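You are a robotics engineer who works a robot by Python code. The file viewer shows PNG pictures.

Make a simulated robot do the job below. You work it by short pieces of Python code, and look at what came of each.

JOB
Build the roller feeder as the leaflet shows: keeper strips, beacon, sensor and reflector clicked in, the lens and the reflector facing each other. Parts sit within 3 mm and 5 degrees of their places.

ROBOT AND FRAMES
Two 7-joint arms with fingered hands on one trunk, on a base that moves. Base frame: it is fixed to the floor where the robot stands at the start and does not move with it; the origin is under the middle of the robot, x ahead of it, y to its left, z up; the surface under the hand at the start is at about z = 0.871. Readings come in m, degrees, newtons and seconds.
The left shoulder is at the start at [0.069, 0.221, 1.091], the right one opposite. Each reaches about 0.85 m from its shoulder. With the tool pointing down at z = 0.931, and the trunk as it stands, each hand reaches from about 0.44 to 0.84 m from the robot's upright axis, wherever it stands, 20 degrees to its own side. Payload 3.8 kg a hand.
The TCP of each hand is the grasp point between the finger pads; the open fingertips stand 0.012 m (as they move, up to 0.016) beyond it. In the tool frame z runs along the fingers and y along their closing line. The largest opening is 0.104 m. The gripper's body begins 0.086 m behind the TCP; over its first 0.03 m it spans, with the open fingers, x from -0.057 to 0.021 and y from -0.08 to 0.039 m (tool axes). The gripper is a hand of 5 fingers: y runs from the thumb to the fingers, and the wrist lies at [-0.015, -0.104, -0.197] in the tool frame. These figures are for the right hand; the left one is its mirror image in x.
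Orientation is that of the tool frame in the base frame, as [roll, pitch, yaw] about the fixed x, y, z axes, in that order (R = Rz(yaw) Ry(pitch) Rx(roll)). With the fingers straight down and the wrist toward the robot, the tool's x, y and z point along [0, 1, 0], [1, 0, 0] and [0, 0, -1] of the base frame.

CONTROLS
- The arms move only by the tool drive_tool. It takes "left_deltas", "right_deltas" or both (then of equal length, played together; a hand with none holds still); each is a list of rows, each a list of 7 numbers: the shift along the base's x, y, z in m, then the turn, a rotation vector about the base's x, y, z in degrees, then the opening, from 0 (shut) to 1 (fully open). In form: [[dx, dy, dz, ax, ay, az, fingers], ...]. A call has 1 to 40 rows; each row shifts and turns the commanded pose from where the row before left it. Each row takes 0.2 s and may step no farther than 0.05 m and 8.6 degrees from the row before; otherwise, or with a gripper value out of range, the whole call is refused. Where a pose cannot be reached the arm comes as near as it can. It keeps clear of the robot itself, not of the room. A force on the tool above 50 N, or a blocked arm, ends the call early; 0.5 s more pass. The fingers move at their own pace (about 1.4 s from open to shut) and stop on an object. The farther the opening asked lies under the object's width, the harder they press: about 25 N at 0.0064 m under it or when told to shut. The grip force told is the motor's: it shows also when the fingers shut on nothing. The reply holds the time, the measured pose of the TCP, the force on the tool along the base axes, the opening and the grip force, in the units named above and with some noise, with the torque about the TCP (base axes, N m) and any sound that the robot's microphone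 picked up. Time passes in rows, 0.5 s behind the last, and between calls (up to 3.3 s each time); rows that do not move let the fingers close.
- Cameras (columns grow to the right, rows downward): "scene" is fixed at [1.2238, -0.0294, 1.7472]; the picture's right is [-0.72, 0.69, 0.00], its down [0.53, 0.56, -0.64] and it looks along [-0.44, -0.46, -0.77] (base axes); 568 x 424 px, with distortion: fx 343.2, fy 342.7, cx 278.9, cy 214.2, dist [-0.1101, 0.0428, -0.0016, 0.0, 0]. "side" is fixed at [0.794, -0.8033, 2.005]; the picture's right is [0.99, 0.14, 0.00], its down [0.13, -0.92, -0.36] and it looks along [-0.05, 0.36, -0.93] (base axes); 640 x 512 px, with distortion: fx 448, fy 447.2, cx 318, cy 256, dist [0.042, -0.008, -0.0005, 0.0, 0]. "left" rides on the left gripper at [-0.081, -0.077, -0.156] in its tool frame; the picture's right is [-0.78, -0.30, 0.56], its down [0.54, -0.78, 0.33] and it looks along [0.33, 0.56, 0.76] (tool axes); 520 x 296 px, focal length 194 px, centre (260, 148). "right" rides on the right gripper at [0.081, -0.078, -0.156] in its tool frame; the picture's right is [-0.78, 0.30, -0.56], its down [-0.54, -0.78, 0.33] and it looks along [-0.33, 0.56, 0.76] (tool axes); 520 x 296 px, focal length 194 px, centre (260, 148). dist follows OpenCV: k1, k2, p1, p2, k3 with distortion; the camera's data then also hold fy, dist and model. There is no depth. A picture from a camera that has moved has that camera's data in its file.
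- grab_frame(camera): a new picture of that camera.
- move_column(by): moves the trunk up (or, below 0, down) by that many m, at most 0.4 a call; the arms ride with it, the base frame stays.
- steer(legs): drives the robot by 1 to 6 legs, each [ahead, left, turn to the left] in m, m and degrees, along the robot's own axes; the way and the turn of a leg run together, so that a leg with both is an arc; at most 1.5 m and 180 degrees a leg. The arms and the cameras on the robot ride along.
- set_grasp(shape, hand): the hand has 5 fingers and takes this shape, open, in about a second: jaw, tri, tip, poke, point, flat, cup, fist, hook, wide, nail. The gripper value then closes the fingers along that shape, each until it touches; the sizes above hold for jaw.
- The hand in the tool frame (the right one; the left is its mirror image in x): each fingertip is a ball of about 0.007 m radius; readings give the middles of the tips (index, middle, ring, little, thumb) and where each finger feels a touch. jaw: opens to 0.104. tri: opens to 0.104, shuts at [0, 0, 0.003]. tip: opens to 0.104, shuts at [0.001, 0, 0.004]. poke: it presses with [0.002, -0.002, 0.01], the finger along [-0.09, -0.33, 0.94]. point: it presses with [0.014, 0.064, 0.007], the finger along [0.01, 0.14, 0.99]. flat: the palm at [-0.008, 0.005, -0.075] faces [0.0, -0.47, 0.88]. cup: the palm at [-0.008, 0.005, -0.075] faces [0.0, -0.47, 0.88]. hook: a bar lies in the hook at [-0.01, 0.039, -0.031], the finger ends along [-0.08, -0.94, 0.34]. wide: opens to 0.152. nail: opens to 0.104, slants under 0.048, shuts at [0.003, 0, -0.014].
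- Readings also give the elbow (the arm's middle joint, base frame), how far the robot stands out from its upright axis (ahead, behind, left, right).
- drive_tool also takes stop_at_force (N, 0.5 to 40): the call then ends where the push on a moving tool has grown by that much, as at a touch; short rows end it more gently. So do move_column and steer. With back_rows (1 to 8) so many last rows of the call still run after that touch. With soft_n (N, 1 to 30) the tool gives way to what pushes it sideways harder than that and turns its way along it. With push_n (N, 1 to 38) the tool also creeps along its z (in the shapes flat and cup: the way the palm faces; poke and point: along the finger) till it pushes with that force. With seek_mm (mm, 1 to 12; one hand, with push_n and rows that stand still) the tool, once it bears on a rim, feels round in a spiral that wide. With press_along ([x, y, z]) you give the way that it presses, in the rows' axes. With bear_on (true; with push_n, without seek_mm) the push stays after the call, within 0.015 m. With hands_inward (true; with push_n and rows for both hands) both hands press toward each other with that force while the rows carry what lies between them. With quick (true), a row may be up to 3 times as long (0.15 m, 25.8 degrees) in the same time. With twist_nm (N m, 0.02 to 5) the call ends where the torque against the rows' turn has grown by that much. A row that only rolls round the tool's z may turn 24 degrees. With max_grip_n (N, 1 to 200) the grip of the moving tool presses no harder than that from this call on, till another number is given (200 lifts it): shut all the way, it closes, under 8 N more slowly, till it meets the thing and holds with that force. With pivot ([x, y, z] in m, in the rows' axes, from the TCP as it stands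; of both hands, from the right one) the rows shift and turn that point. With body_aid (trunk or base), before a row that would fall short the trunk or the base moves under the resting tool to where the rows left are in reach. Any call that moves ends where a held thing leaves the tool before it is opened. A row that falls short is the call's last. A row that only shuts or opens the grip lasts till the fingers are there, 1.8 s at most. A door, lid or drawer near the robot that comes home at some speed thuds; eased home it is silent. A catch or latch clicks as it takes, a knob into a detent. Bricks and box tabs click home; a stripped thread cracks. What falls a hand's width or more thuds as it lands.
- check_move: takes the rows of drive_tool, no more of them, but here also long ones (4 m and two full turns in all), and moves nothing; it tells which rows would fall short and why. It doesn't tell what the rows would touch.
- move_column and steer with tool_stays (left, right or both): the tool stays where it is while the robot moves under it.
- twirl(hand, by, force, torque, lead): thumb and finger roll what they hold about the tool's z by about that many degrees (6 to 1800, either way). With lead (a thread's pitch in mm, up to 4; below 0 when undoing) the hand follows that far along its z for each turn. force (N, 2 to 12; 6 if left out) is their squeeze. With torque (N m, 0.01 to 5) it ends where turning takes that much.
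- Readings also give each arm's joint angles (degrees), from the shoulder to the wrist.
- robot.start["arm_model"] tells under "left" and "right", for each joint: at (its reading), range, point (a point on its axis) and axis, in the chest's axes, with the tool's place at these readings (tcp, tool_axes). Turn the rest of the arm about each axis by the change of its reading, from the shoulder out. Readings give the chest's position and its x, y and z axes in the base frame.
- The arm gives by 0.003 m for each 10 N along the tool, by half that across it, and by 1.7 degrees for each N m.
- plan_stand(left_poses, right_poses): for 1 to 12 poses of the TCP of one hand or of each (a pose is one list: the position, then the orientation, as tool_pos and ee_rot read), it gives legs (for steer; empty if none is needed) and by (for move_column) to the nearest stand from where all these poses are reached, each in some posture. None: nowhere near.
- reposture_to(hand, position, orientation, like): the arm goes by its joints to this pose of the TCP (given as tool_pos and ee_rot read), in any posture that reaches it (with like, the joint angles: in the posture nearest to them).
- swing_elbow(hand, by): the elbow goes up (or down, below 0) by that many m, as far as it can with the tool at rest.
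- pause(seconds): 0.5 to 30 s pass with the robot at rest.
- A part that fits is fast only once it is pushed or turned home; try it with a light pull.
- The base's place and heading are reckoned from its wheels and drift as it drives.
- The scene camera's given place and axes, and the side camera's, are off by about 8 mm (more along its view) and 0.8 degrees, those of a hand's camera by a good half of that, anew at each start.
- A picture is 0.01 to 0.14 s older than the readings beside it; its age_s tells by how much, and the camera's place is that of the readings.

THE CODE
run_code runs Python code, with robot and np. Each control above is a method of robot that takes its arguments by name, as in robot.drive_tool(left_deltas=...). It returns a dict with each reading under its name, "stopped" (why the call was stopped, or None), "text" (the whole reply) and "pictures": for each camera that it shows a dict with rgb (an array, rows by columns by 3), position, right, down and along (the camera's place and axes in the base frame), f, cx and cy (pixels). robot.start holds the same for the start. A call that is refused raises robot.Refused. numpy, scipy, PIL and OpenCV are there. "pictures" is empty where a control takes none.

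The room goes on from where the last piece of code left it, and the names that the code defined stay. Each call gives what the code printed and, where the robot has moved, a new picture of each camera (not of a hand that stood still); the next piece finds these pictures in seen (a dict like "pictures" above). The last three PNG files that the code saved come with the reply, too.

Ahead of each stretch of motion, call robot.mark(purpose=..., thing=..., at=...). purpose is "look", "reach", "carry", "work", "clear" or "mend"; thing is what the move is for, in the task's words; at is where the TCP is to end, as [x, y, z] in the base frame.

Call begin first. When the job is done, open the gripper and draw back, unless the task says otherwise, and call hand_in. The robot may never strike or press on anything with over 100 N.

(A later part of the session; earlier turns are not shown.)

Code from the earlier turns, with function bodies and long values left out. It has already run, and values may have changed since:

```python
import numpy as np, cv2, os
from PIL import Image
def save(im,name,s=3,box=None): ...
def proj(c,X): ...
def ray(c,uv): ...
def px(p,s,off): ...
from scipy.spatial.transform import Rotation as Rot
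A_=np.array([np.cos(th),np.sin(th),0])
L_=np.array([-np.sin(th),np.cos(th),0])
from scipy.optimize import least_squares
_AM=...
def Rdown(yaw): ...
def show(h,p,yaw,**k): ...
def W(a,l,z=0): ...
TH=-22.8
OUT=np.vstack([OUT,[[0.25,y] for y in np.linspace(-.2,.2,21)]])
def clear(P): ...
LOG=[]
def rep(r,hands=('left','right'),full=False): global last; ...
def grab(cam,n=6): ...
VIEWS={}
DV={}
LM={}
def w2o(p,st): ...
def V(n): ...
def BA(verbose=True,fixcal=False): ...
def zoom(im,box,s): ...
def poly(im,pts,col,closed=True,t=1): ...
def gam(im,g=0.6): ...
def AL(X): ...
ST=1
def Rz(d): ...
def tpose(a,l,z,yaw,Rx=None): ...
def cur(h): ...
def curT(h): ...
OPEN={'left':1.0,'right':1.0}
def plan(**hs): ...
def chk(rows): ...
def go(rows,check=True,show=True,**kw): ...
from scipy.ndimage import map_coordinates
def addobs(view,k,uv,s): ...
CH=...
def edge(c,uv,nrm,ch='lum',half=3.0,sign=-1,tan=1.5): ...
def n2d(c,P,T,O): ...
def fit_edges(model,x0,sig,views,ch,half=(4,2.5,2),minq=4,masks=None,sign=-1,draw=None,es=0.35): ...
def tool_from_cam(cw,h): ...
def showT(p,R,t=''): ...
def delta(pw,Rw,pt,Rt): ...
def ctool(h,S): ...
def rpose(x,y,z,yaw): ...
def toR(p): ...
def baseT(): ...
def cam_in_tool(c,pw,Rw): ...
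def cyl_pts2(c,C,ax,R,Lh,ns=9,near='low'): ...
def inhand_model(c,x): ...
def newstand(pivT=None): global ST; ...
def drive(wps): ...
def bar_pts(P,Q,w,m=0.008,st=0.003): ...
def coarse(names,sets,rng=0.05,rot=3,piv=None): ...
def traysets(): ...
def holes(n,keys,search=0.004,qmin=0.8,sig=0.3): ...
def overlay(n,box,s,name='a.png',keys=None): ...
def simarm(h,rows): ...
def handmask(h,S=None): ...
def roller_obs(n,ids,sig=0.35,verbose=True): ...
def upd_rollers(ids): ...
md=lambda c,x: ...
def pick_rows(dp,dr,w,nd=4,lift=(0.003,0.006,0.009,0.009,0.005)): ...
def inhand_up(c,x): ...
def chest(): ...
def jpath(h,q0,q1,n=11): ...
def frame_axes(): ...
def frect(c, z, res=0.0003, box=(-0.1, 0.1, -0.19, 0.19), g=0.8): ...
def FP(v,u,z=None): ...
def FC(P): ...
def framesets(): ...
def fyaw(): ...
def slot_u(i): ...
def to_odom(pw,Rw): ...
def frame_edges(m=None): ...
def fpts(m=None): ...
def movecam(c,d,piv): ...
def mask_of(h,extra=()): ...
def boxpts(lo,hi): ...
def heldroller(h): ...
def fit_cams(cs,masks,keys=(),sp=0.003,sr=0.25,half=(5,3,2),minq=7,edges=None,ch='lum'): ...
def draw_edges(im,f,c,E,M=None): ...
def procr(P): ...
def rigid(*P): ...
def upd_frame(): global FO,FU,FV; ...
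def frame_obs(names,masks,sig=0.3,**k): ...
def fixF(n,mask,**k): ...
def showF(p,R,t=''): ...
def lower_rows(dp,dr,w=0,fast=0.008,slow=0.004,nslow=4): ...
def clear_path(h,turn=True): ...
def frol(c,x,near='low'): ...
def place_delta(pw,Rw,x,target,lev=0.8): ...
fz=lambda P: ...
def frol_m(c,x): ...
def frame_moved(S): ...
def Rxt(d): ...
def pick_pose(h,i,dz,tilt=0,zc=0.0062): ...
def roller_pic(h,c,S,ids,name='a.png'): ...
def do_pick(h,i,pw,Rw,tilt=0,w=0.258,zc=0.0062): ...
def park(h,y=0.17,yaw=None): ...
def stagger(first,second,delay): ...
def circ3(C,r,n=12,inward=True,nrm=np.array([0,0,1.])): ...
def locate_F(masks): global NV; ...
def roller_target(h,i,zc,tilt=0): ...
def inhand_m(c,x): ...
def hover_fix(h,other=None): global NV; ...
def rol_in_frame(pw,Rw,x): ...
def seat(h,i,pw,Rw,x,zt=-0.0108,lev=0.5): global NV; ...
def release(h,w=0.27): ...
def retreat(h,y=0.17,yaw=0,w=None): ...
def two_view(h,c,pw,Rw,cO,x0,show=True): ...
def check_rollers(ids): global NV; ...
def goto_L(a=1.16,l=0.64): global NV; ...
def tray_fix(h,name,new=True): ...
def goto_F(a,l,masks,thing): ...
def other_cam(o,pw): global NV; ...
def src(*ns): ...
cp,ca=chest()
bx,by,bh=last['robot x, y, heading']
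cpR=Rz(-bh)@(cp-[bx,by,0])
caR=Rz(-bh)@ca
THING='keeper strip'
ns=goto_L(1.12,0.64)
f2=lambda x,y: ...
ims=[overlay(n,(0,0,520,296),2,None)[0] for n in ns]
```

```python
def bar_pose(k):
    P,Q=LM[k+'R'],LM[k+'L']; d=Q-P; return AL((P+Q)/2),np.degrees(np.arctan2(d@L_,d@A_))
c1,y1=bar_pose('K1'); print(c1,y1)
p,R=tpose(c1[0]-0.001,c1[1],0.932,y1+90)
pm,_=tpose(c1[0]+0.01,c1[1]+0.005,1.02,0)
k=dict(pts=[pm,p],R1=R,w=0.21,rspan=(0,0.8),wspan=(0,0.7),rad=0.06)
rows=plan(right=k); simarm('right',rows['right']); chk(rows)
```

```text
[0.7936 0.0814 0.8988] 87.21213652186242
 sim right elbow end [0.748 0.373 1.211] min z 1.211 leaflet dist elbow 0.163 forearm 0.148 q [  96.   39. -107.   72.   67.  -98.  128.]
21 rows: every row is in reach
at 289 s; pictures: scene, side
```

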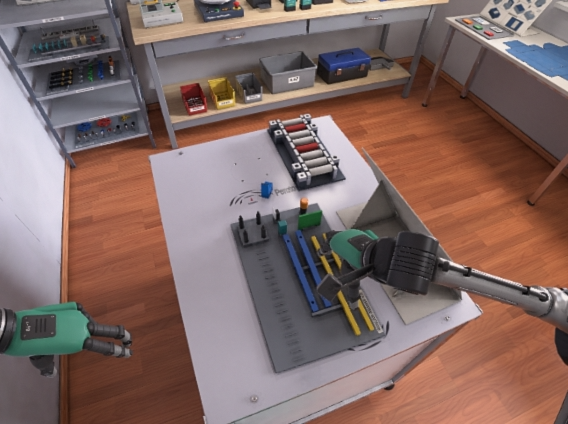

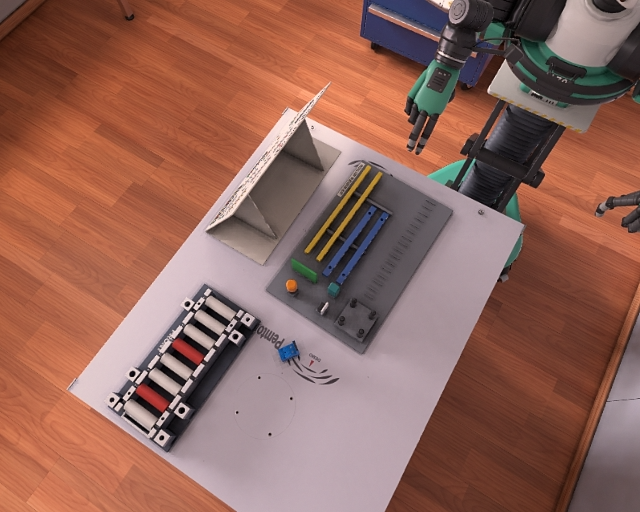

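```python
robot.mark(purpose='reach',thing='keeper strip',at=list(p))
go(rows,check=False)
print(last['right_fingertips'])
VIEWS['Rk1']=(grab('right',6),'right',ST); VIEWS['Lk1']=(grab('left',4),'left',ST)
im,f=overlay('Rk1',(0,0,400,296),3,'a.png',keys=['K1L','K1R','K2L','K2R','r1a','r1b','r2a','r2b','pA','pB','pC','pD','sensTop','beacTop'])
im,f=overlay('Lk1',(180,40,320,150),7,'b.png',keys=['K1L','K1R','K2L','K2R','r1a','r1b','r2a','r2b'])
```

```text
t=294.6 stopped=None
 right: p=[0.8046, -0.2107, 0.9316] rot=[-179.9, -0.2, -109.5] F=[0.7, -0.2, 0.5] T=[0.01, 0.05, 0.0] w=0.0238 g=0.1 q=[95.6, 38.2, -106.7, 72.0, 66.7, -97.8, 128.1] el=[0.8475, 0.0838, 1.2104]
 right joints allow a turn about the tool's z of: [50.0, -190.0]
  table right [  0.793    0.08     0.9316 177.2003]
[[0.0079, 0.0181, 0.0041], [-0.01, 0.0184, 0.0044], [-0.0244, -0.0075, -0.0552], [-0.0366, -0.0078, -0.0616], [-0.0006, -0.0186, 0.0021]]
at 298 s; pictures: scene, right, side, a.png, b.png
```

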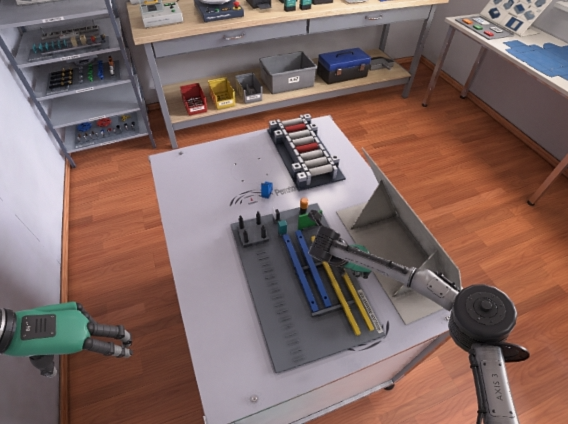

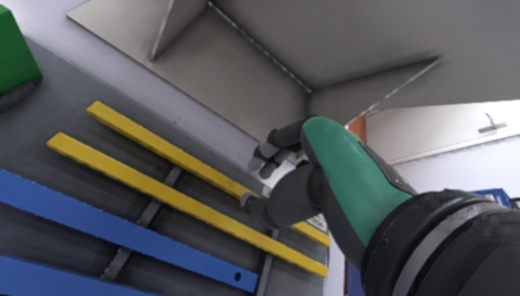

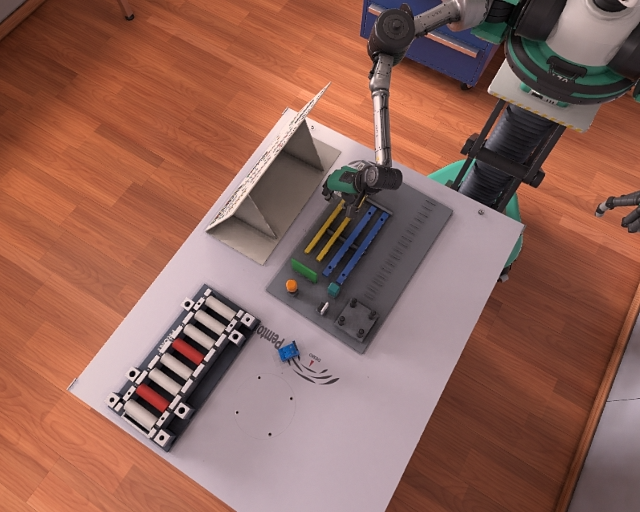

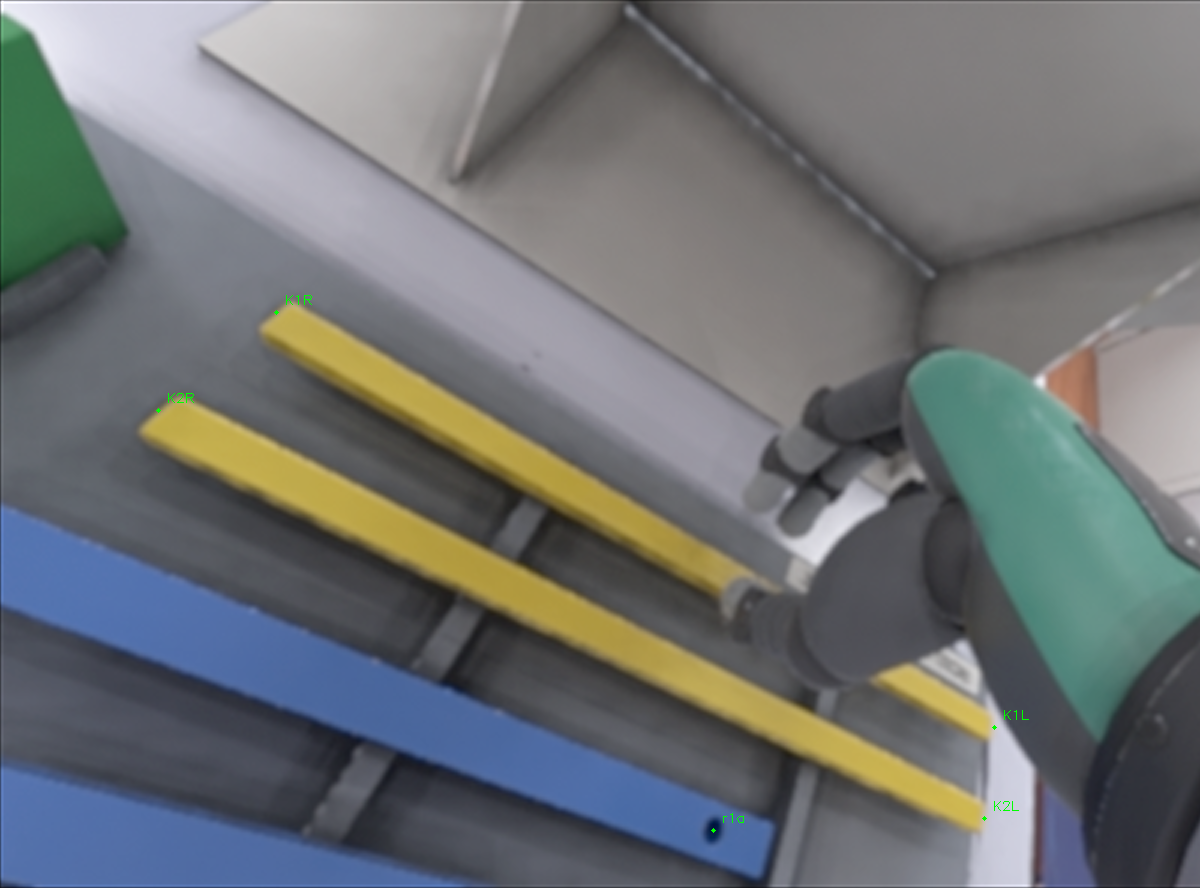

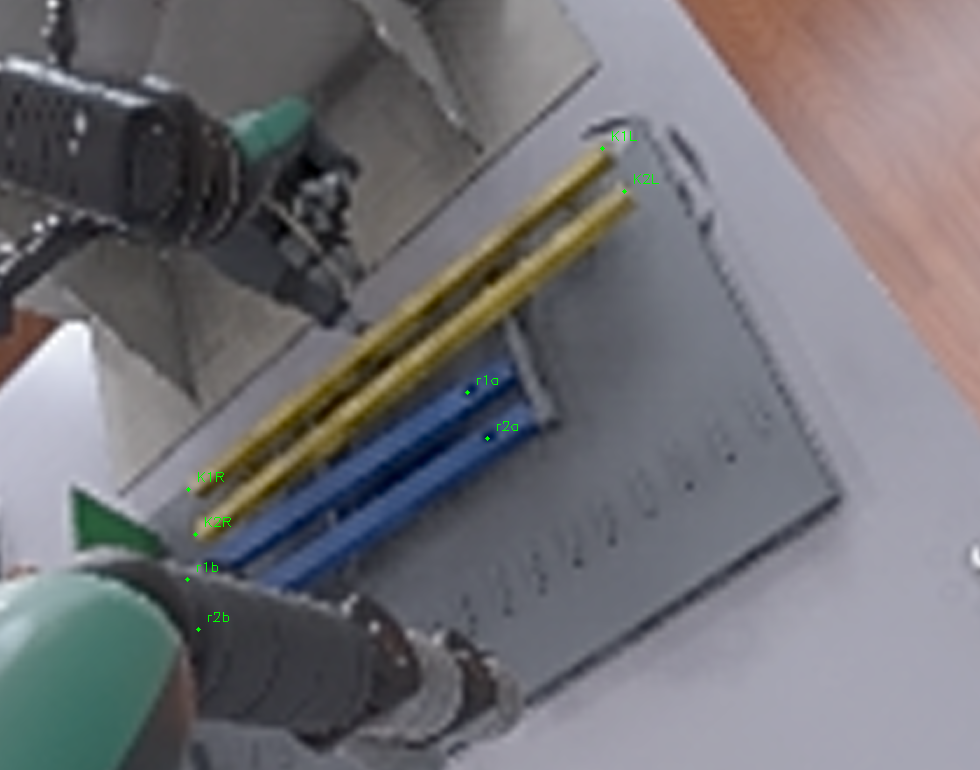

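```python
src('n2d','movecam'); print(CH)
def box_sel(c,C,R,h):
    d=R.T@(c['position']-C); vis={(i,s):s*d[i]>h[i] for i in range(3) for s in(-1,1)}; out=[]
    for k in range(3):
        i,j=[m for m in range(3) if m!=k]
        for si in(-1,1):
            for sj in(-1,1):
                if vis[i,si]!=vis[j,sj]: out.append((k,i,si,j,sj))
    return out
def box_e(C,R,h,sel,n=(16,3,1),lim=(0.95,0.5,0.0)):
    P=[];T=[];O=[]
    for k,i,si,j,sj in sel:
        if n[k]==0: continue
        t=np.linspace(-lim[k],lim[k],n[k]) if n[k]>1 else np.zeros(1)
        P.append(C+si*h[i]*R[:,i]+sj*h[j]*R[:,j]+np.outer(t*h[k],R[:,k])); T.append(np.tile(R[:,k],(len(t),1))); O.append(np.tile(si*R[:,i]+sj*R[:,j],(len(t),1)))
    return np.vstack(P),np.vstack(T),np.vstack(O)
def boxmodel(fn,x0,**k):
    "fn(x)-> list of (C,R,h)"
    cache={}
    def m(c,x):
        key=tuple(np.round(c['position'],3))
        if key not in cache: cache[key]=[box_sel(c,*b) for b in fn(np.array(x0,float))]
        L=[box_e(C,R,np.array(h)+c.get('inf',0)*np.linalg.norm(C-c['position']),s,**k) for (C,R,h),s in zip(fn(x),cache[key])]
        return tuple(np.vstack([l[i] for l in L]) for i in range(3))
    return m
def draw_box(im,f,c,C,R,h,col=(0,255,255)):
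    pts=C+boxpts(-np.array(h),np.array(h))@R.T; poly(im,cv2.convexHull(f(proj(c,pts)).astype(np.float32))[:,0],col)
print([(n,VIEWS[n][2]) for n in VIEWS if VIEWS[n][2] in(2,4,6,8,10)])
```

```text
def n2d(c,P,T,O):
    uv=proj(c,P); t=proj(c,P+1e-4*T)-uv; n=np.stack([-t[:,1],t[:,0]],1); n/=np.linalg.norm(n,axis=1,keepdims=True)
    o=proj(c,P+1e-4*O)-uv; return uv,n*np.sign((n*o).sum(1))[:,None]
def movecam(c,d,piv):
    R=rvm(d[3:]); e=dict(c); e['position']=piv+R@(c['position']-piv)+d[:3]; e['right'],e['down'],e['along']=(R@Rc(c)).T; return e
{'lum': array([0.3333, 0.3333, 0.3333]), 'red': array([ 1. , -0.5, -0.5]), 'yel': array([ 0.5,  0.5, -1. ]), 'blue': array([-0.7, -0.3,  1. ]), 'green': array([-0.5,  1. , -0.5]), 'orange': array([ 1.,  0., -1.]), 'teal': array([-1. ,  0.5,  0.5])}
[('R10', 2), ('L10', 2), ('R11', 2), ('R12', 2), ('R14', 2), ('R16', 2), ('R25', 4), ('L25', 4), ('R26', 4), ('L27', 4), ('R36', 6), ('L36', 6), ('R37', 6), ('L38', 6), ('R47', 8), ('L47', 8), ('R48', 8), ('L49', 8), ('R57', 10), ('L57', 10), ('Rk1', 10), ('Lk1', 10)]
at 298 s; pictures: none, as the robot has not moved
```

```python
def Rbar(yaw,pitch=0,roll=0):
    "x along the bar (table yaw), z up"
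    return Rz(yaw+TH)@Rot.from_euler('yx',[-pitch,roll],degrees=True).as_matrix()
def kfn(x): return [(W(x[0],x[1],x[6]-x[9]/2),Rbar(x[2]),np.array([x[7],x[8],x[9]])/2),(W(x[3],x[4],x[6]-x[9]/2),Rbar(x[5]),np.array([x[7],x[8],x[9]])/2)]
c2,y2=bar_pose('K2'); x0=[c1[0],c1[1],y1,c2[0],c2[1],y2,0.897,0.32,0.013,0.007]
names=['Rk1','R57','Lk1','L27','L38','L49','L25','L36','L47','R25','R36','R47']
holes('Rk1',['r1a']); BA(False)
vs=[dict(V(n),inf=0.0015 if n[0]=='R' else 0) for n in names]; dr=[]
x,sd,q=fit_edges(boxmodel(kfn,x0),x0,[.002,.003,.5,.002,.003,.5,.003,.004,.002,.003],vs,'yel',half=(3,2,1.5),minq=8,masks=[handmask(VIEWS[n][1]) for n in names],draw=dr)
print(x.round(4),sd.round(4),q); KX=x
ims=[]
for i,n in enumerate(names[:6]):
    c=vs[i]; uv=proj(c,np.vstack([LM[k] for k in('K1L','K1R','K2L','K2R')])); m=uv.mean(0).astype(int); r=int(np.abs(uv-m).max())+10
    im,f=zoom(gam(c['rgb'],0.8),(m[0]-r,m[1]-r,m[0]+r,m[1]+r),250/r)
    for b in kfn(x): draw_box(im,f,c,*b)
    ims.append(cv2.resize(im,(500,500)))
Image.fromarray(np.vstack([np.hstack(ims[:3]),np.hstack(ims[3:])])).save('a.png')
```

```text
Rk1 holes [('r1a', [-0.2, -0.1])]
[ 0.7947  0.0818 87.4292  0.8322  0.08   87.3069  0.9016  0.3171  0.0107  0.0102] [0.0001 0.0001 0.0456 0.0001 0.0001 0.0312 0.0003 0.0002 0.0002 0.0003] (0.29, 402)
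at 298 s; pictures: a.png
```

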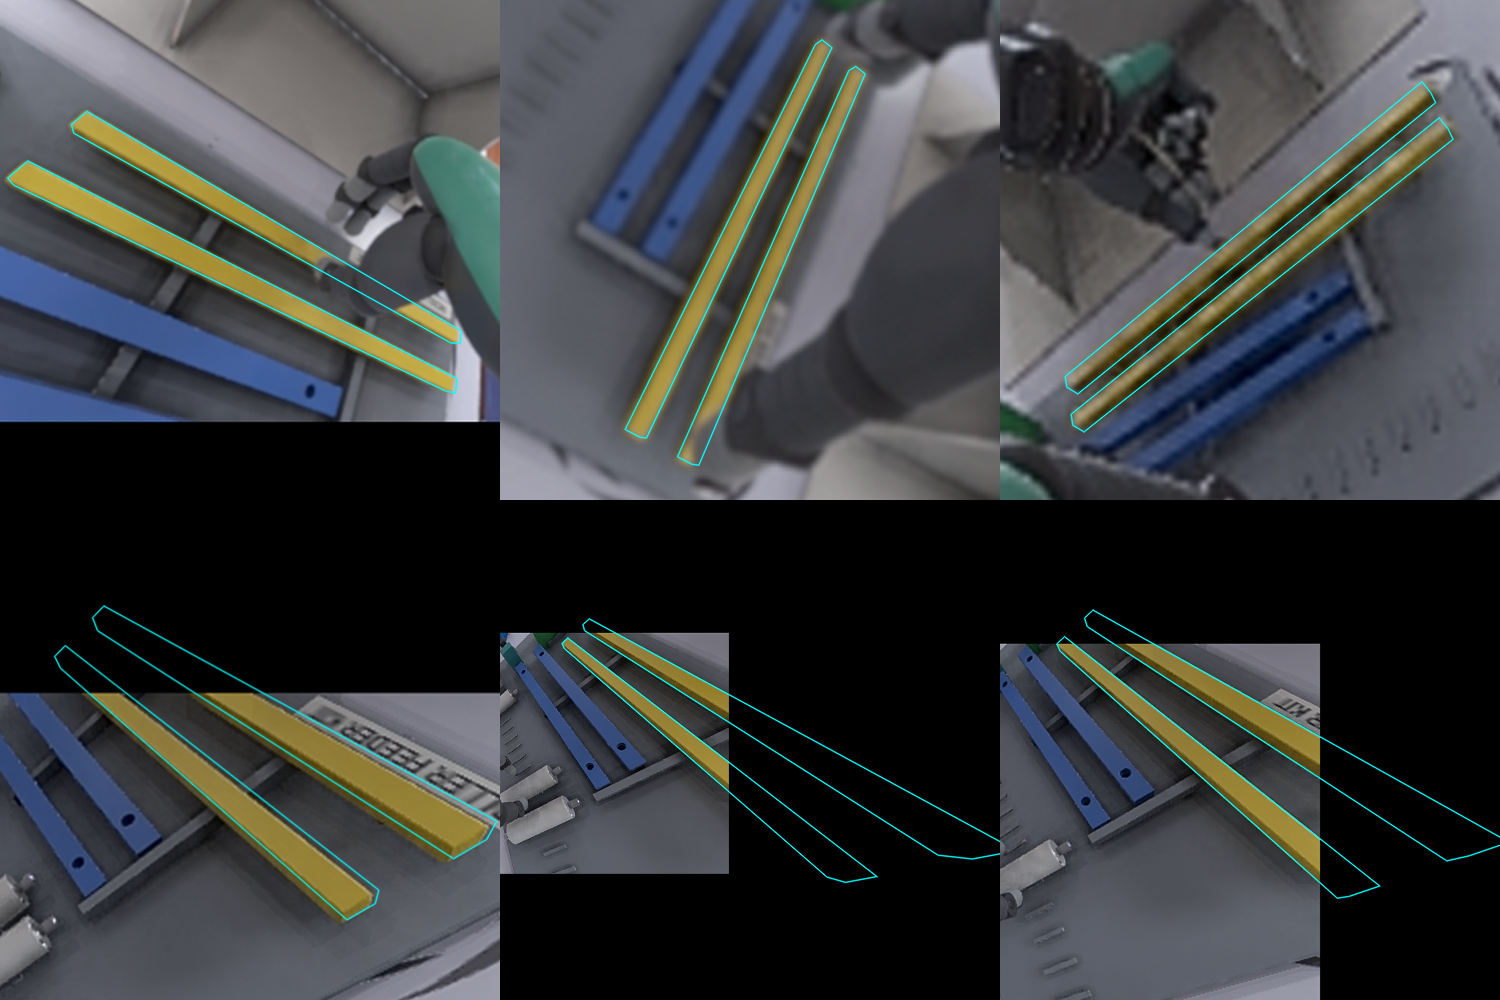

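```python
c=V('L27'); uv=proj(c,[LM['K1L'],LM['K2L']]); print(uv)
im,f=zoom(gam(c['rgb'],0.8),(330,40,500,170),6); Image.fromarray(im).save('a.png')
im,f=zoom(gam(V('Rk1')['rgb'],0.8),(30,90,200,220),6); Image.fromarray(im).save('b.png')
print([ (n,np.round(DV[n][:3]*1e3,1)) for n in names if n in DV])
```

```text
[[487.1917  69.5078]
 [431.2001 102.7805]]
[('Rk1', array([0. , 0.1, 0. ])), ('R57', array([-0. ,  0.4, -0. ])), ('L25', array([-0.2,  0.3, -0.1])), ('L36', array([ 0.3, -0.3, -0.2])), ('L47', array([-0.5,  0.5,  0.2])), ('R25', array([ 0.2, -0.3,  0. ])), ('R36', array([-0.4,  0.3,  0.1])), ('R47', array([ 0.5, -0.6, -0.3]))]
at 298 s; pictures: a.png, b.png
```

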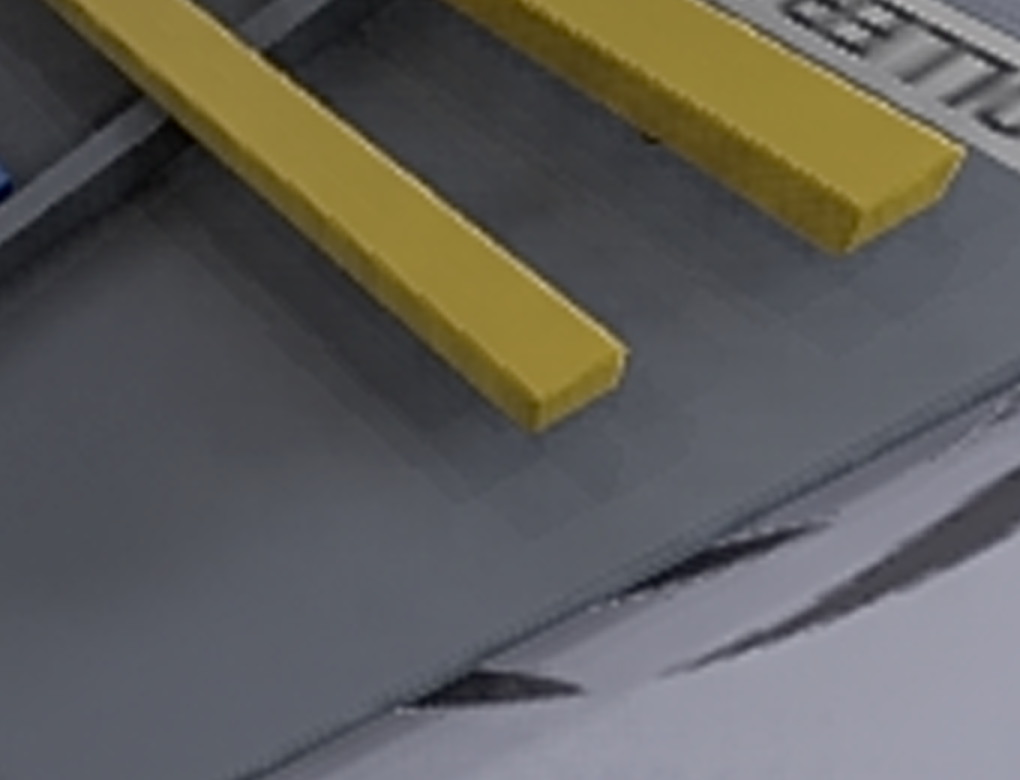

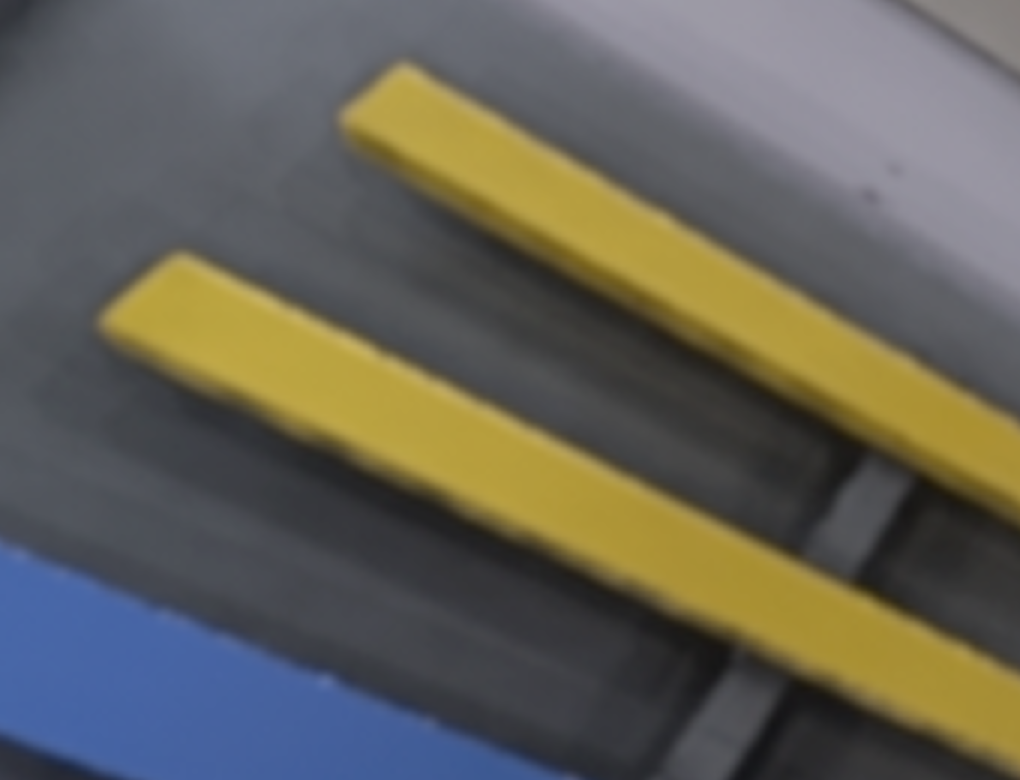

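```python
for n in('L27','L38','L49'): holes(n,['r1a','r2a','r1b','r2b'])
BA(False); upd_frame()
g=lambda x,y:px((x,y),6,(330,40)); gr=lambda x,y:px((x,y),6,(30,90))
pts=[('L27',1,(1,-1,1),g(540,400)),('L27',1,(1,1,1),g(627,350)),('L27',1,(1,-1,-1),g(538,432)),('L27',1,(1,1,-1),g(622,381)),
('L27',0,(1,-1,1),g(862,214)),('L27',0,(1,1,1),g(965,150)),('L27',0,(1,-1,-1),g(845,254)),('L27',0,(1,1,-1),g(945,194)),
('Rk1',0,(-1,-1,1),gr(338,117)),('Rk1',0,(-1,1,1),gr(403,60)),('Rk1',1,(-1,-1,1),gr(97,321)),('Rk1',1,(-1,1,1),gr(180,250))]
names=['Rk1','R57','Lk1','L27','L38','L49','L25','L36','L47']
x=np.array(x0); sig=np.array([.002,.003,.5,.002,.003,.5,.003,.004,.002,.003]); base=[dict(V(n),inf=0.001 if n[0]=='R' else 0) for n in names]
mdl=boxmodel(kfn,x0); sels=[[box_sel(c,*b) for b in kfn(x)] for c in base]
def E_(i,c,x):
    L=[box_e(C,R,h+c['inf']*np.linalg.norm(C-c['position']),s) for (C,R,h),s in zip(kfn(x),sels[i])]; return tuple(np.vstack([l[j] for l in L]) for j in range(3))
sg=np.r_[sig,np.tile([.0005]*3+[np.radians(.1)]*3,len(names))]; z=np.zeros(len(sg))
un=lambda z:(np.array(x0)+(z*sg)[:10],[movecam(c,d,c['position']) for c,d in zip(base,(z*sg)[10:].reshape(-1,6))])
CH['yl']=np.array([.6,.6,-.6])
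for hf in(3,2,1.5):
    x,cs=un(z); M=[]
    for i,c in enumerate(cs):
        uv,nr=n2d(c,*E_(i,c,x)); off,q=edge(c,uv,nr,'yl',hf,-1); M.append((uv+nr*off[:,None],nr,(q>6)&handmask(VIEWS[names[i]][1])(uv)))
    def res(z):
        x,cs=un(z); B=kfn(x)
        o=[(((proj(c,E_(i,c,x)[0])-e)*nr).sum(1)/0.5)[ok] for i,(c,(e,nr,ok)) in enumerate(zip(cs,M))]
        o+=[(proj(cs[names.index(n)],B[b][0]+B[b][1]@(np.array(s)*B[b][2]))[0]-uv)/(0.15 if n=='L27' else 0.4) for n,b,s,uv in pts]
        return np.concatenate(o+[z])
    s=least_squares(res,z,loss='cauchy',f_scale=2); z=s.x
x,cs=un(z); print(x.round(4),(np.sqrt(np.diag(np.linalg.inv(s.jac.T@s.jac)))*sg)[:10].round(4),np.median(np.abs(s.fun))); print(((z*sg)[10:].reshape(-1,6)[:,:3]*1e3).round(1)); KX=x
pw,Rw=tool_from_cam(cs[0],'right'); showT(pw,Rw,'vis'); print(curT('right'))
# pin tip under K1 seen in L27
B=kfn(x)[0]; c=cs[3]; d=ray(c,g(650,139))[0]; t=((B[0]-c['position'])@B[1][:,1])/(d@B[1][:,1]); print('pin tip in bar axes',(B[1].T@(c['position']+t*d-B[0])).round(4))
```

```text
L27 holes [('r1a', [-2.6, -0.1]), ('r2a', [-2.2, -0.2]), ('r2b', [-1.5, 0.7])]
L38 holes [('r1a', [-0.2, -1.7]), ('r2a', [-0.0, -1.6]), ('r1b', [-0.1, -0.6]), ('r2b', [0.1, -0.5])]
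L49 holes [('r1a', [0.0, -1.2]), ('r2a', [-0.1, -1.0]), ('r1b', [-0.0, -0.6]), ('r2b', [0.0, -0.3])]
[ 0.7938  0.0817 87.4208  0.8317  0.0798 87.3232  0.899   0.3179  0.0116  0.009 ] [0.0006 0.0006 0.0717 0.0004 0.0006 0.0613 0.0008 0.0009 0.0001 0.0002] 0.4828314916789234
[[ 0.1  0.3  0.2]
 [ 0.1 -0.   0. ]
 [ 0.2  0.  -0.1]
 [-0.  -1.   0.6]
 [-0.2  0.3 -0.6]
 [-0.3  0.  -0.2]
 [ 0.  -0.  -0. ]
 [ 0.   0.   0. ]
 [ 0.   0.   0. ]]
vis a,l,z [0.7919 0.0806 0.9332] yaw 177.11 lean a,l [ 0.09 -0.07]
[  0.793    0.0803   0.9316 177.1908]
pin tip in bar axes [ 0.1228  0.     -0.0167]
at 298 s; pictures: none, as the robot has not moved
```

```python
pt=W(KX[0]-0.0003,KX[1]-0.001,0.898); Rt=Rdown(KX[2]+90+TH)
dp,dr=delta(pw,Rw,pt,Rt); print(dp,dr)
rows=pick_rows(dp,dr,0.21)
robot.mark(purpose='reach',thing='keeper strip',at=list(cur('right')[0]+dp))
r=go({'right':rows},check=False,max_grip_n=20)
print(last['right_fingertips'],last.get('right_touch'))
VIEWS['Rk2']=(grab('right',6),'right',ST); VIEWS['Lk2']=(grab('left',4),'left',ST)
save(gam(V('Rk2')['rgb'],0.8),'a.png',3,(0,0,400,296)); save(gam(V('Lk2')['rgb'],0.8),'b.png',7,(180,30,320,140))
```

```text
[ 0.0016 -0.0004 -0.0352] [0.0956 0.0684 0.3141]
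t=302.3 stopped=None
 right: p=[0.8064, -0.2096, 0.9297] rot=[-179.8, -0.2, -109.4] F=[0.8, 0.5, -0.2] T=[-0.01, 0.01, 0.01] w=0.006 g=19.7 q=[94.4, 38.4, -105.2, 72.3, 65.6, -98.3, 128.3] el=[0.8464, 0.0855, 1.2072]
 right_touch: [[0.0104, 0.0044, 0.0033], [-0.0072, 0.0054, 0.0038], None, None, [0.0006, -0.0069, 0.0032]]
 right joints allow a turn about the tool's z of: [50.0, -190.0]
  table right [  0.7944   0.0819   0.9297 177.2912]
[[0.0102, 0.0088, 0.003], [-0.0063, 0.0097, 0.0046], [-0.0242, -0.0065, -0.0638], [-0.0367, -0.0073, -0.0694], [0.0008, -0.0114, 0.0027]] [[0.0104, 0.0044, 0.0033], [-0.0072, 0.0054, 0.0038], None, None, [0.0006, -0.0069, 0.0032]]
at 306 s; pictures: scene, right, side, a.png, b.png
```

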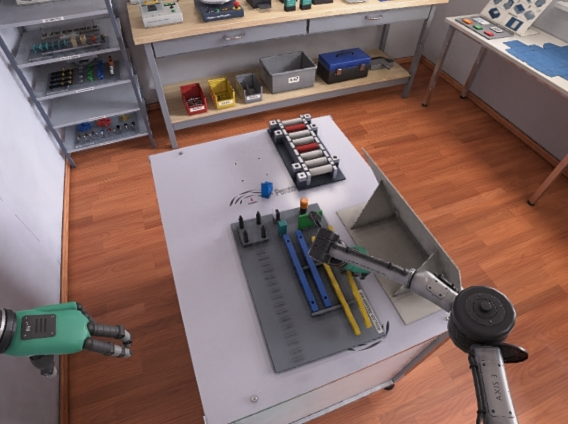

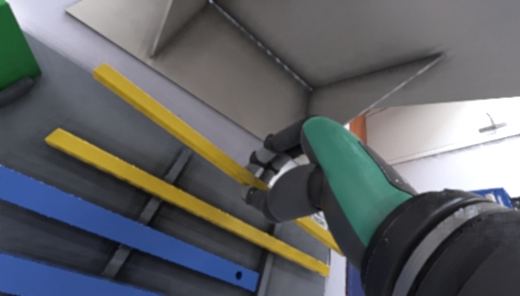

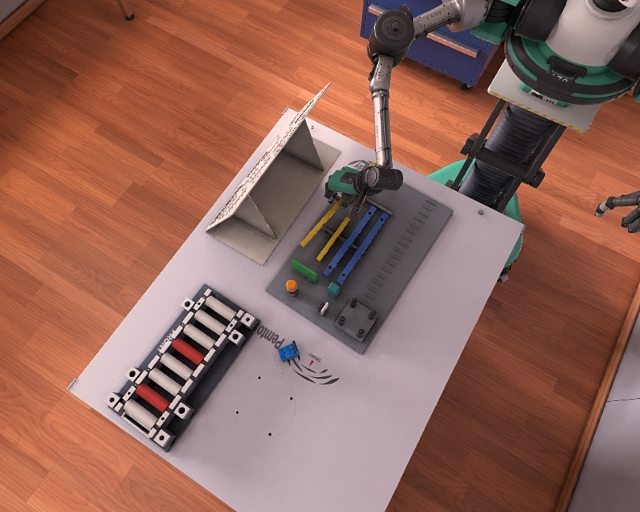

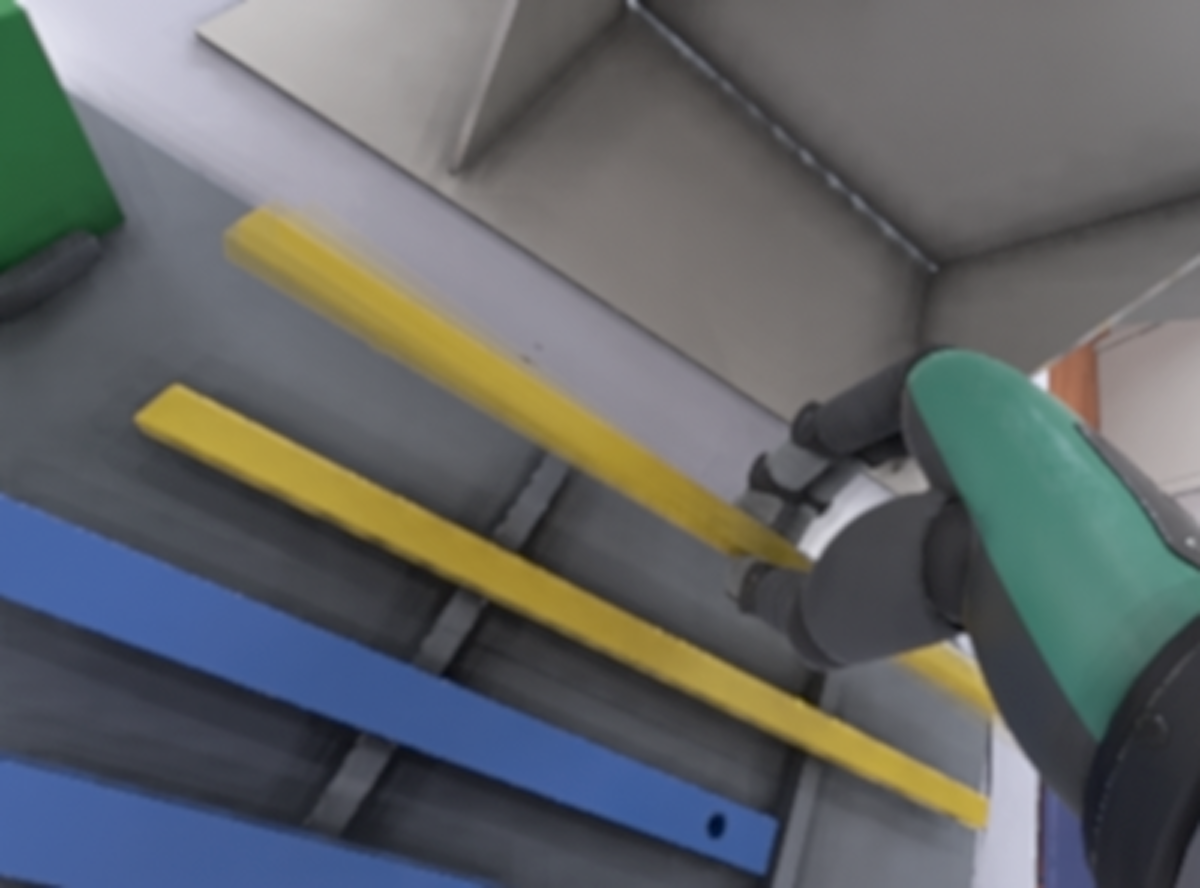

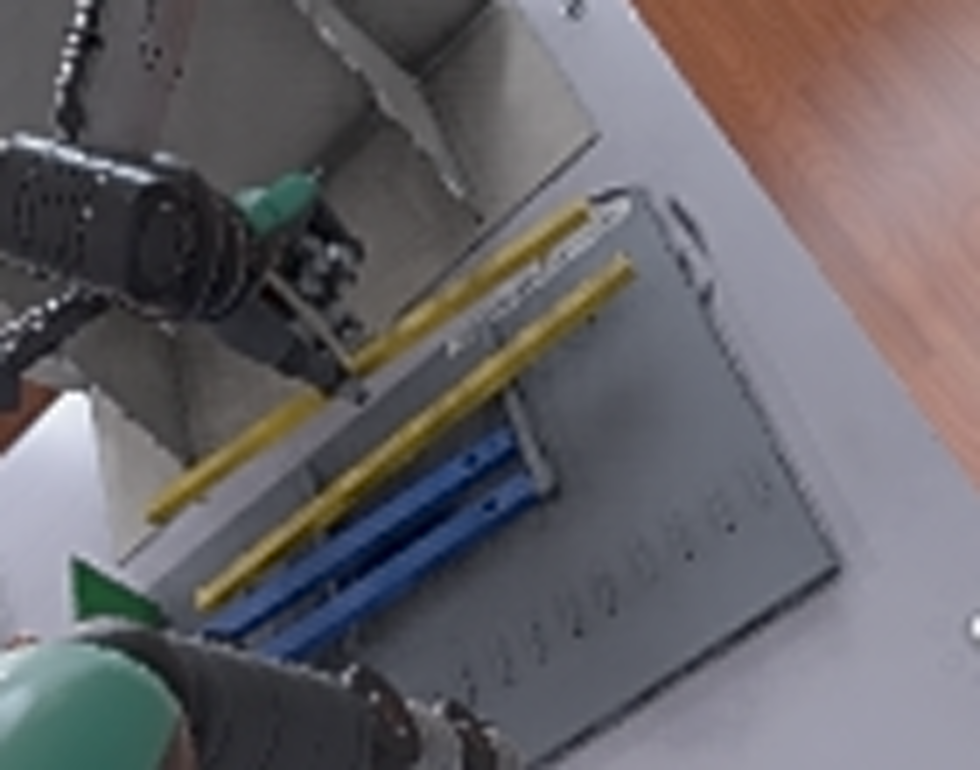

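```python
fr=[robot.grab_frame(camera='right') for i in range(6)]
print([ (d.get('clock'),d['pictures']['right'].get('age_s')) for d in fr], fr[0].keys())
ims=[zoom(gam(d['pictures']['right']['rgb'],0.8),(60,50,350,260),1.7)[0] for d in fr]
Image.fromarray(np.vstack([np.hstack(ims[:3]),np.hstack(ims[3:])])).save('a.png')
a=[d['pictures']['right']['rgb'].astype(float)@CH['yel'] for d in fr]
for m in a:
    ys,xs=np.nonzero(m[50:120,60:130]>60); print(xs.mean().round(2),ys.mean().round(2),len(xs))
```

```text
[(None, 0.046), (None, 0.055), (None, 0.05), (None, 0.045), (None, 0.044), (None, 0.033)] dict_keys(['stopped', 'text', 'taken', 'pictures'])
49.37 36.83 829
49.35 36.91 841
49.35 36.91 841
51.01 35.22 773
51.8 34.49 737
51.82 34.47 733
at 309 s; pictures: a.png
```

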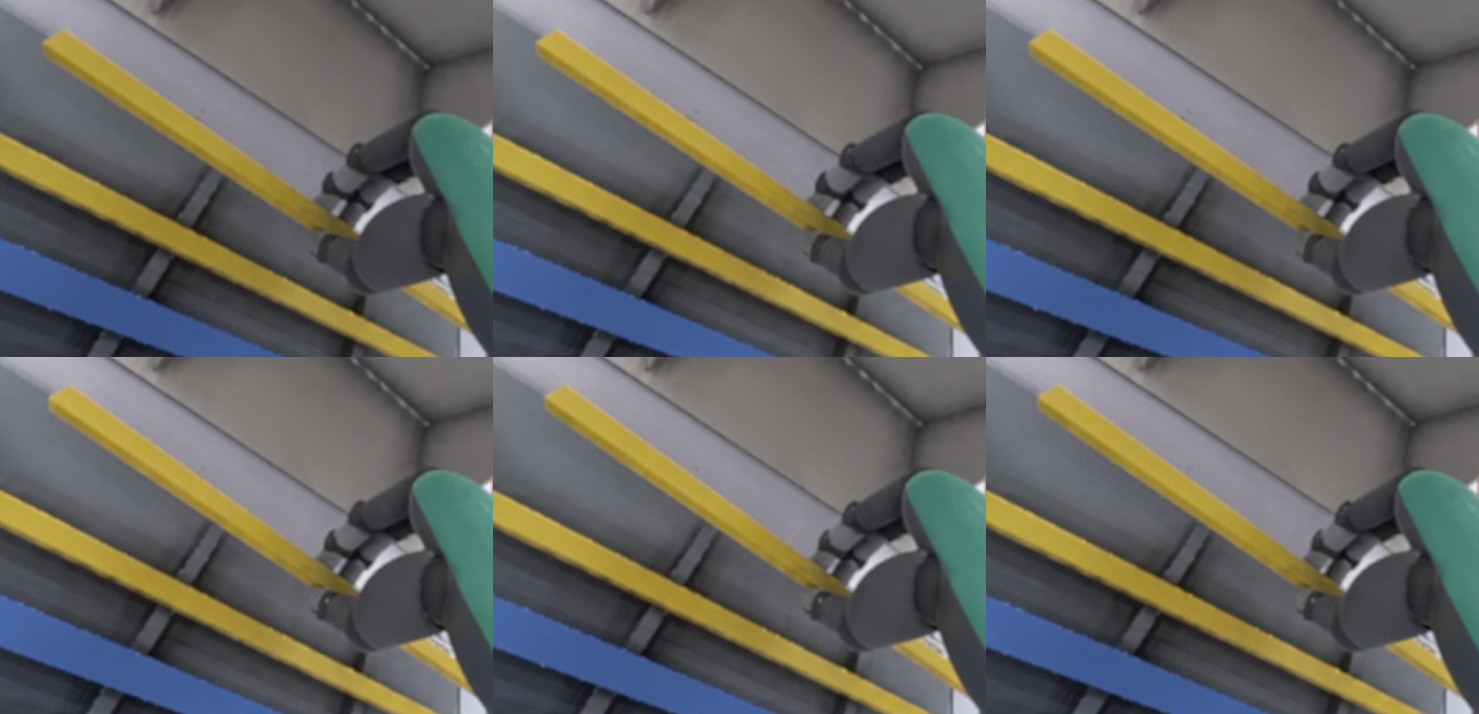

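```python
ims=[]
for i in range(5):
    r=robot.pause(seconds=0.5); rep(r,[]) if False else None
    d=robot.grab_frame(camera='right')['pictures']['right']; m=d['rgb'].astype(float)@CH['yel']; ys,xs=np.nonzero(m[50:120,60:130]>60)
    print(r['clock'],r['right_width'],r['right_grasp_force'],[r['right_fingertips'][j] for j in(0,1,4)],r.get('right_touch'),xs.mean().round(2),ys.mean().round(2))
    ims.append(zoom(gam(d['rgb'],0.7),(200,110,330,240),4)[0])
last=r
Image.fromarray(np.hstack([ims[0],ims[2],ims[4]])).save('a.png')
```

```text
311.9 0.007 19.5 [[0.0085, 0.0094, 0.0029], [-0.0099, 0.0085, 0.0041], [-0.0005, -0.0118, 0.0022]] [[0.008, 0.0045, 0.0028], [-0.0099, 0.0051, 0.0048], None, None, [-0.0012, -0.0069, 0.0029]] 46.15 43.44
313.0 0.0061 19.9 [[0.0083, 0.0083, 0.0042], [-0.0099, 0.0085, 0.0041], [-0.0006, -0.0114, 0.0032]] [[0.0069, 0.0039, 0.0028], [-0.0103, 0.0051, 0.0036], None, None, [-0.0012, -0.0084, 0.0035]] 46.92 44.33
314.1 0.0061 20.2 [[0.0083, 0.0083, 0.0042], [-0.0099, 0.0085, 0.0041], [-0.0006, -0.0114, 0.0032]] [[0.0068, 0.0042, 0.0033], [-0.0102, 0.0049, 0.0033], None, None, [-0.0011, -0.008, 0.0029]] 46.88 44.38
315.3 0.0061 20.0 [[0.0083, 0.0083, 0.0042], [-0.0099, 0.0085, 0.0041], [-0.0006, -0.0114, 0.0032]] [[0.0071, 0.004, 0.0026], [-0.0102, 0.0054, 0.003], None, None, [-0.0012, -0.0078, 0.0023]] 46.83 44.35
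316.4 0.0061 20.5 [[0.0083, 0.0083, 0.0042], [-0.0099, 0.0085, 0.0041], [-0.0006, -0.0114, 0.0032]] [[0.0077, 0.0046, 0.0027], [-0.0103, 0.0049, 0.0023], None, None, [-0.0004, -0.0079, 0.0038]] 46.71 44.3
at 317 s; pictures: scene, side, a.png
```

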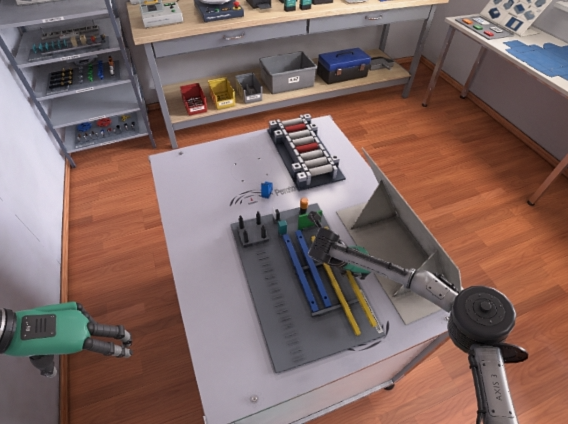

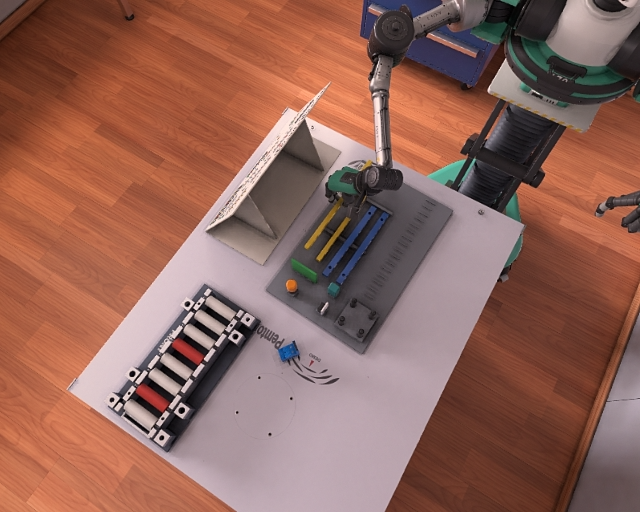

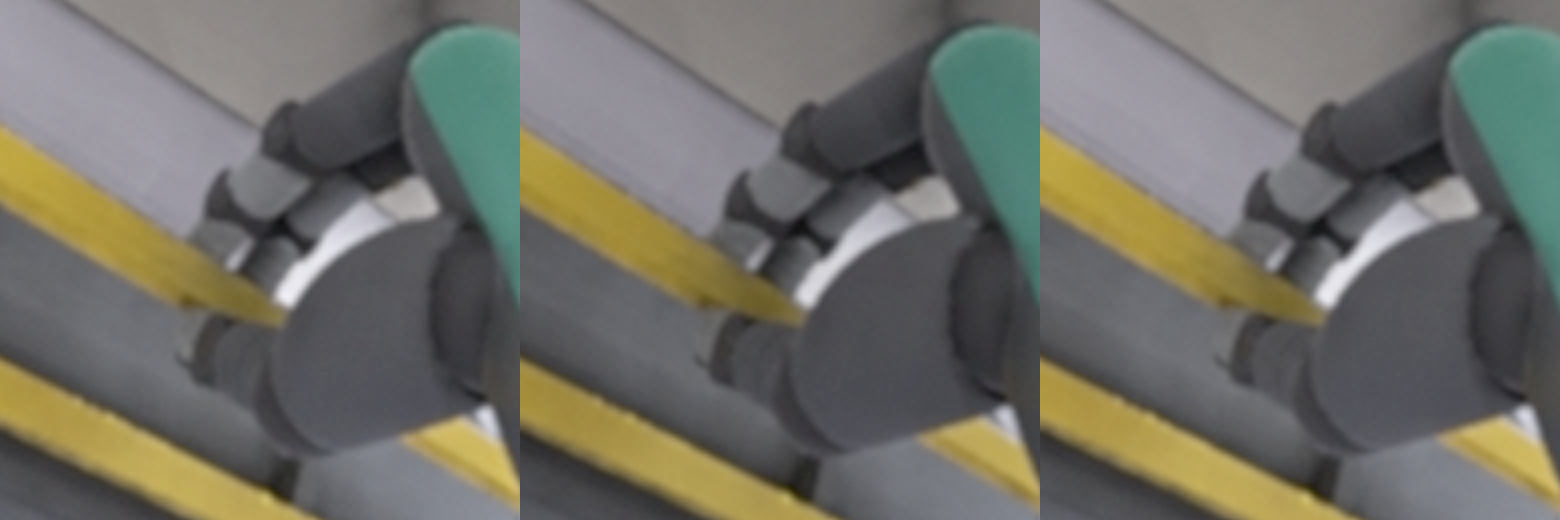

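```python
KD=np.array([0.318,0.012,0.009])
def hbox(x,D=None):
    "bar in tool axes: centre x[:3], yaw(z), pitch(y), roll(x)"
    return np.array(x[:3]),Rot.from_euler('zyx',x[3:6],degrees=True).as_matrix(),(KD if D is None else D)/2
def inhand_bar(h,views,x0=None,D=None,ch='yl',sig=(.003,.002,.002,4,4,8),masks=None,name='a.png',half=(5,3,2,1.5),own=True,search=True):
    x0=np.array([0,-0.001,0.003,0,0,0.] if x0 is None else x0,float); fn=lambda x:[hbox(x,D)]
    if search:
        best=None
        ims=[cv2.GaussianBlur((c['rgb'].astype(np.float32)@CH[ch]).astype(np.float32),(0,0),0.8) for c in views]
        t=np.r_[np.linspace(-.97,-.3,12),np.linspace(.3,.97,12)]*hbox(x0,D)[2][0]
        for dy in np.arange(-8,8.1,0.5):
            for dp_ in np.arange(-8,8.1,1):
                C,R,_=hbox(x0+[0,0,0,dy,dp_,0],D); P=C+np.outer(t,R[:,0]); s=0
                for c,im,mk in zip(views,ims,masks):
                    uv=proj(c,P); ok=(uv[:,0]>0)&(uv[:,1]>0)&(uv[:,0]<im.shape[1]-1)&(uv[:,1]<im.shape[0]-1)&((P-c['position'])@c['along']>0.03)
                    s+=map_coordinates(im,uv[ok].T[::-1],order=1).sum()
                if best is None or s>best[0]: best=(s,dy,dp_)
        x0=x0+[0,0,0,best[1],best[2],0]
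    x,sd,q=fit_edges(boxmodel(fn,x0),x0,sig,views,ch,half=half,minq=6,masks=masks)
    print('bar in',h,'mm',(x[:3]*1e3).round(1),'yaw,pitch,roll',x[3:].round(2),'sd',(sd[:3]*1e3).round(2),sd[3:].round(2),q)
    ims=[]
    for c in views:
        C,R,hh=hbox(x,D); uv=proj(c,C+boxpts(-hh,hh)@R.T); uv=np.clip(uv,0,c['rgb'].shape[1::-1]); m=((uv.min(0)+uv.max(0))/2).astype(int); r=int(np.abs(uv-m).max())+10
        im,f=zoom(gam(c['rgb'],0.8),(m[0]-r,m[1]-r,m[0]+r,m[1]+r),300/r); draw_box(im,f,c,C,R,hh); ims.append(cv2.resize(im,(600,600)))
    if name: Image.fromarray(np.hstack(ims)).save(name)
    return x
SR=grab('right',3); SL=grab('left',3); SS=grab('side',3)
VIEWS['Rk3']=(SR,'right',ST); VIEWS['Lk3']=(SL,'left',ST)
pw,Rw=tool_from_cam(V('Rk3'),'right')
vs=[dict(ctool('right',SR),inf=0.001),cam_in_tool(V('Lk3'),pw,Rw),cam_in_tool(dict(V('side'),rgb=SS['rgb'],f32=SS['f32']),pw,Rw)]
xR=inhand_bar('right',vs,masks=[handmask('right'),None,None])
```

```text
bar in right mm [-0.4 -1.   3.9] yaw,pitch,roll [ 0.99  0.44 -5.46] sd [0.44 0.35 0.62] [0.17 0.39 1.83] (0.24, 72)
at 322 s; pictures: a.png
```

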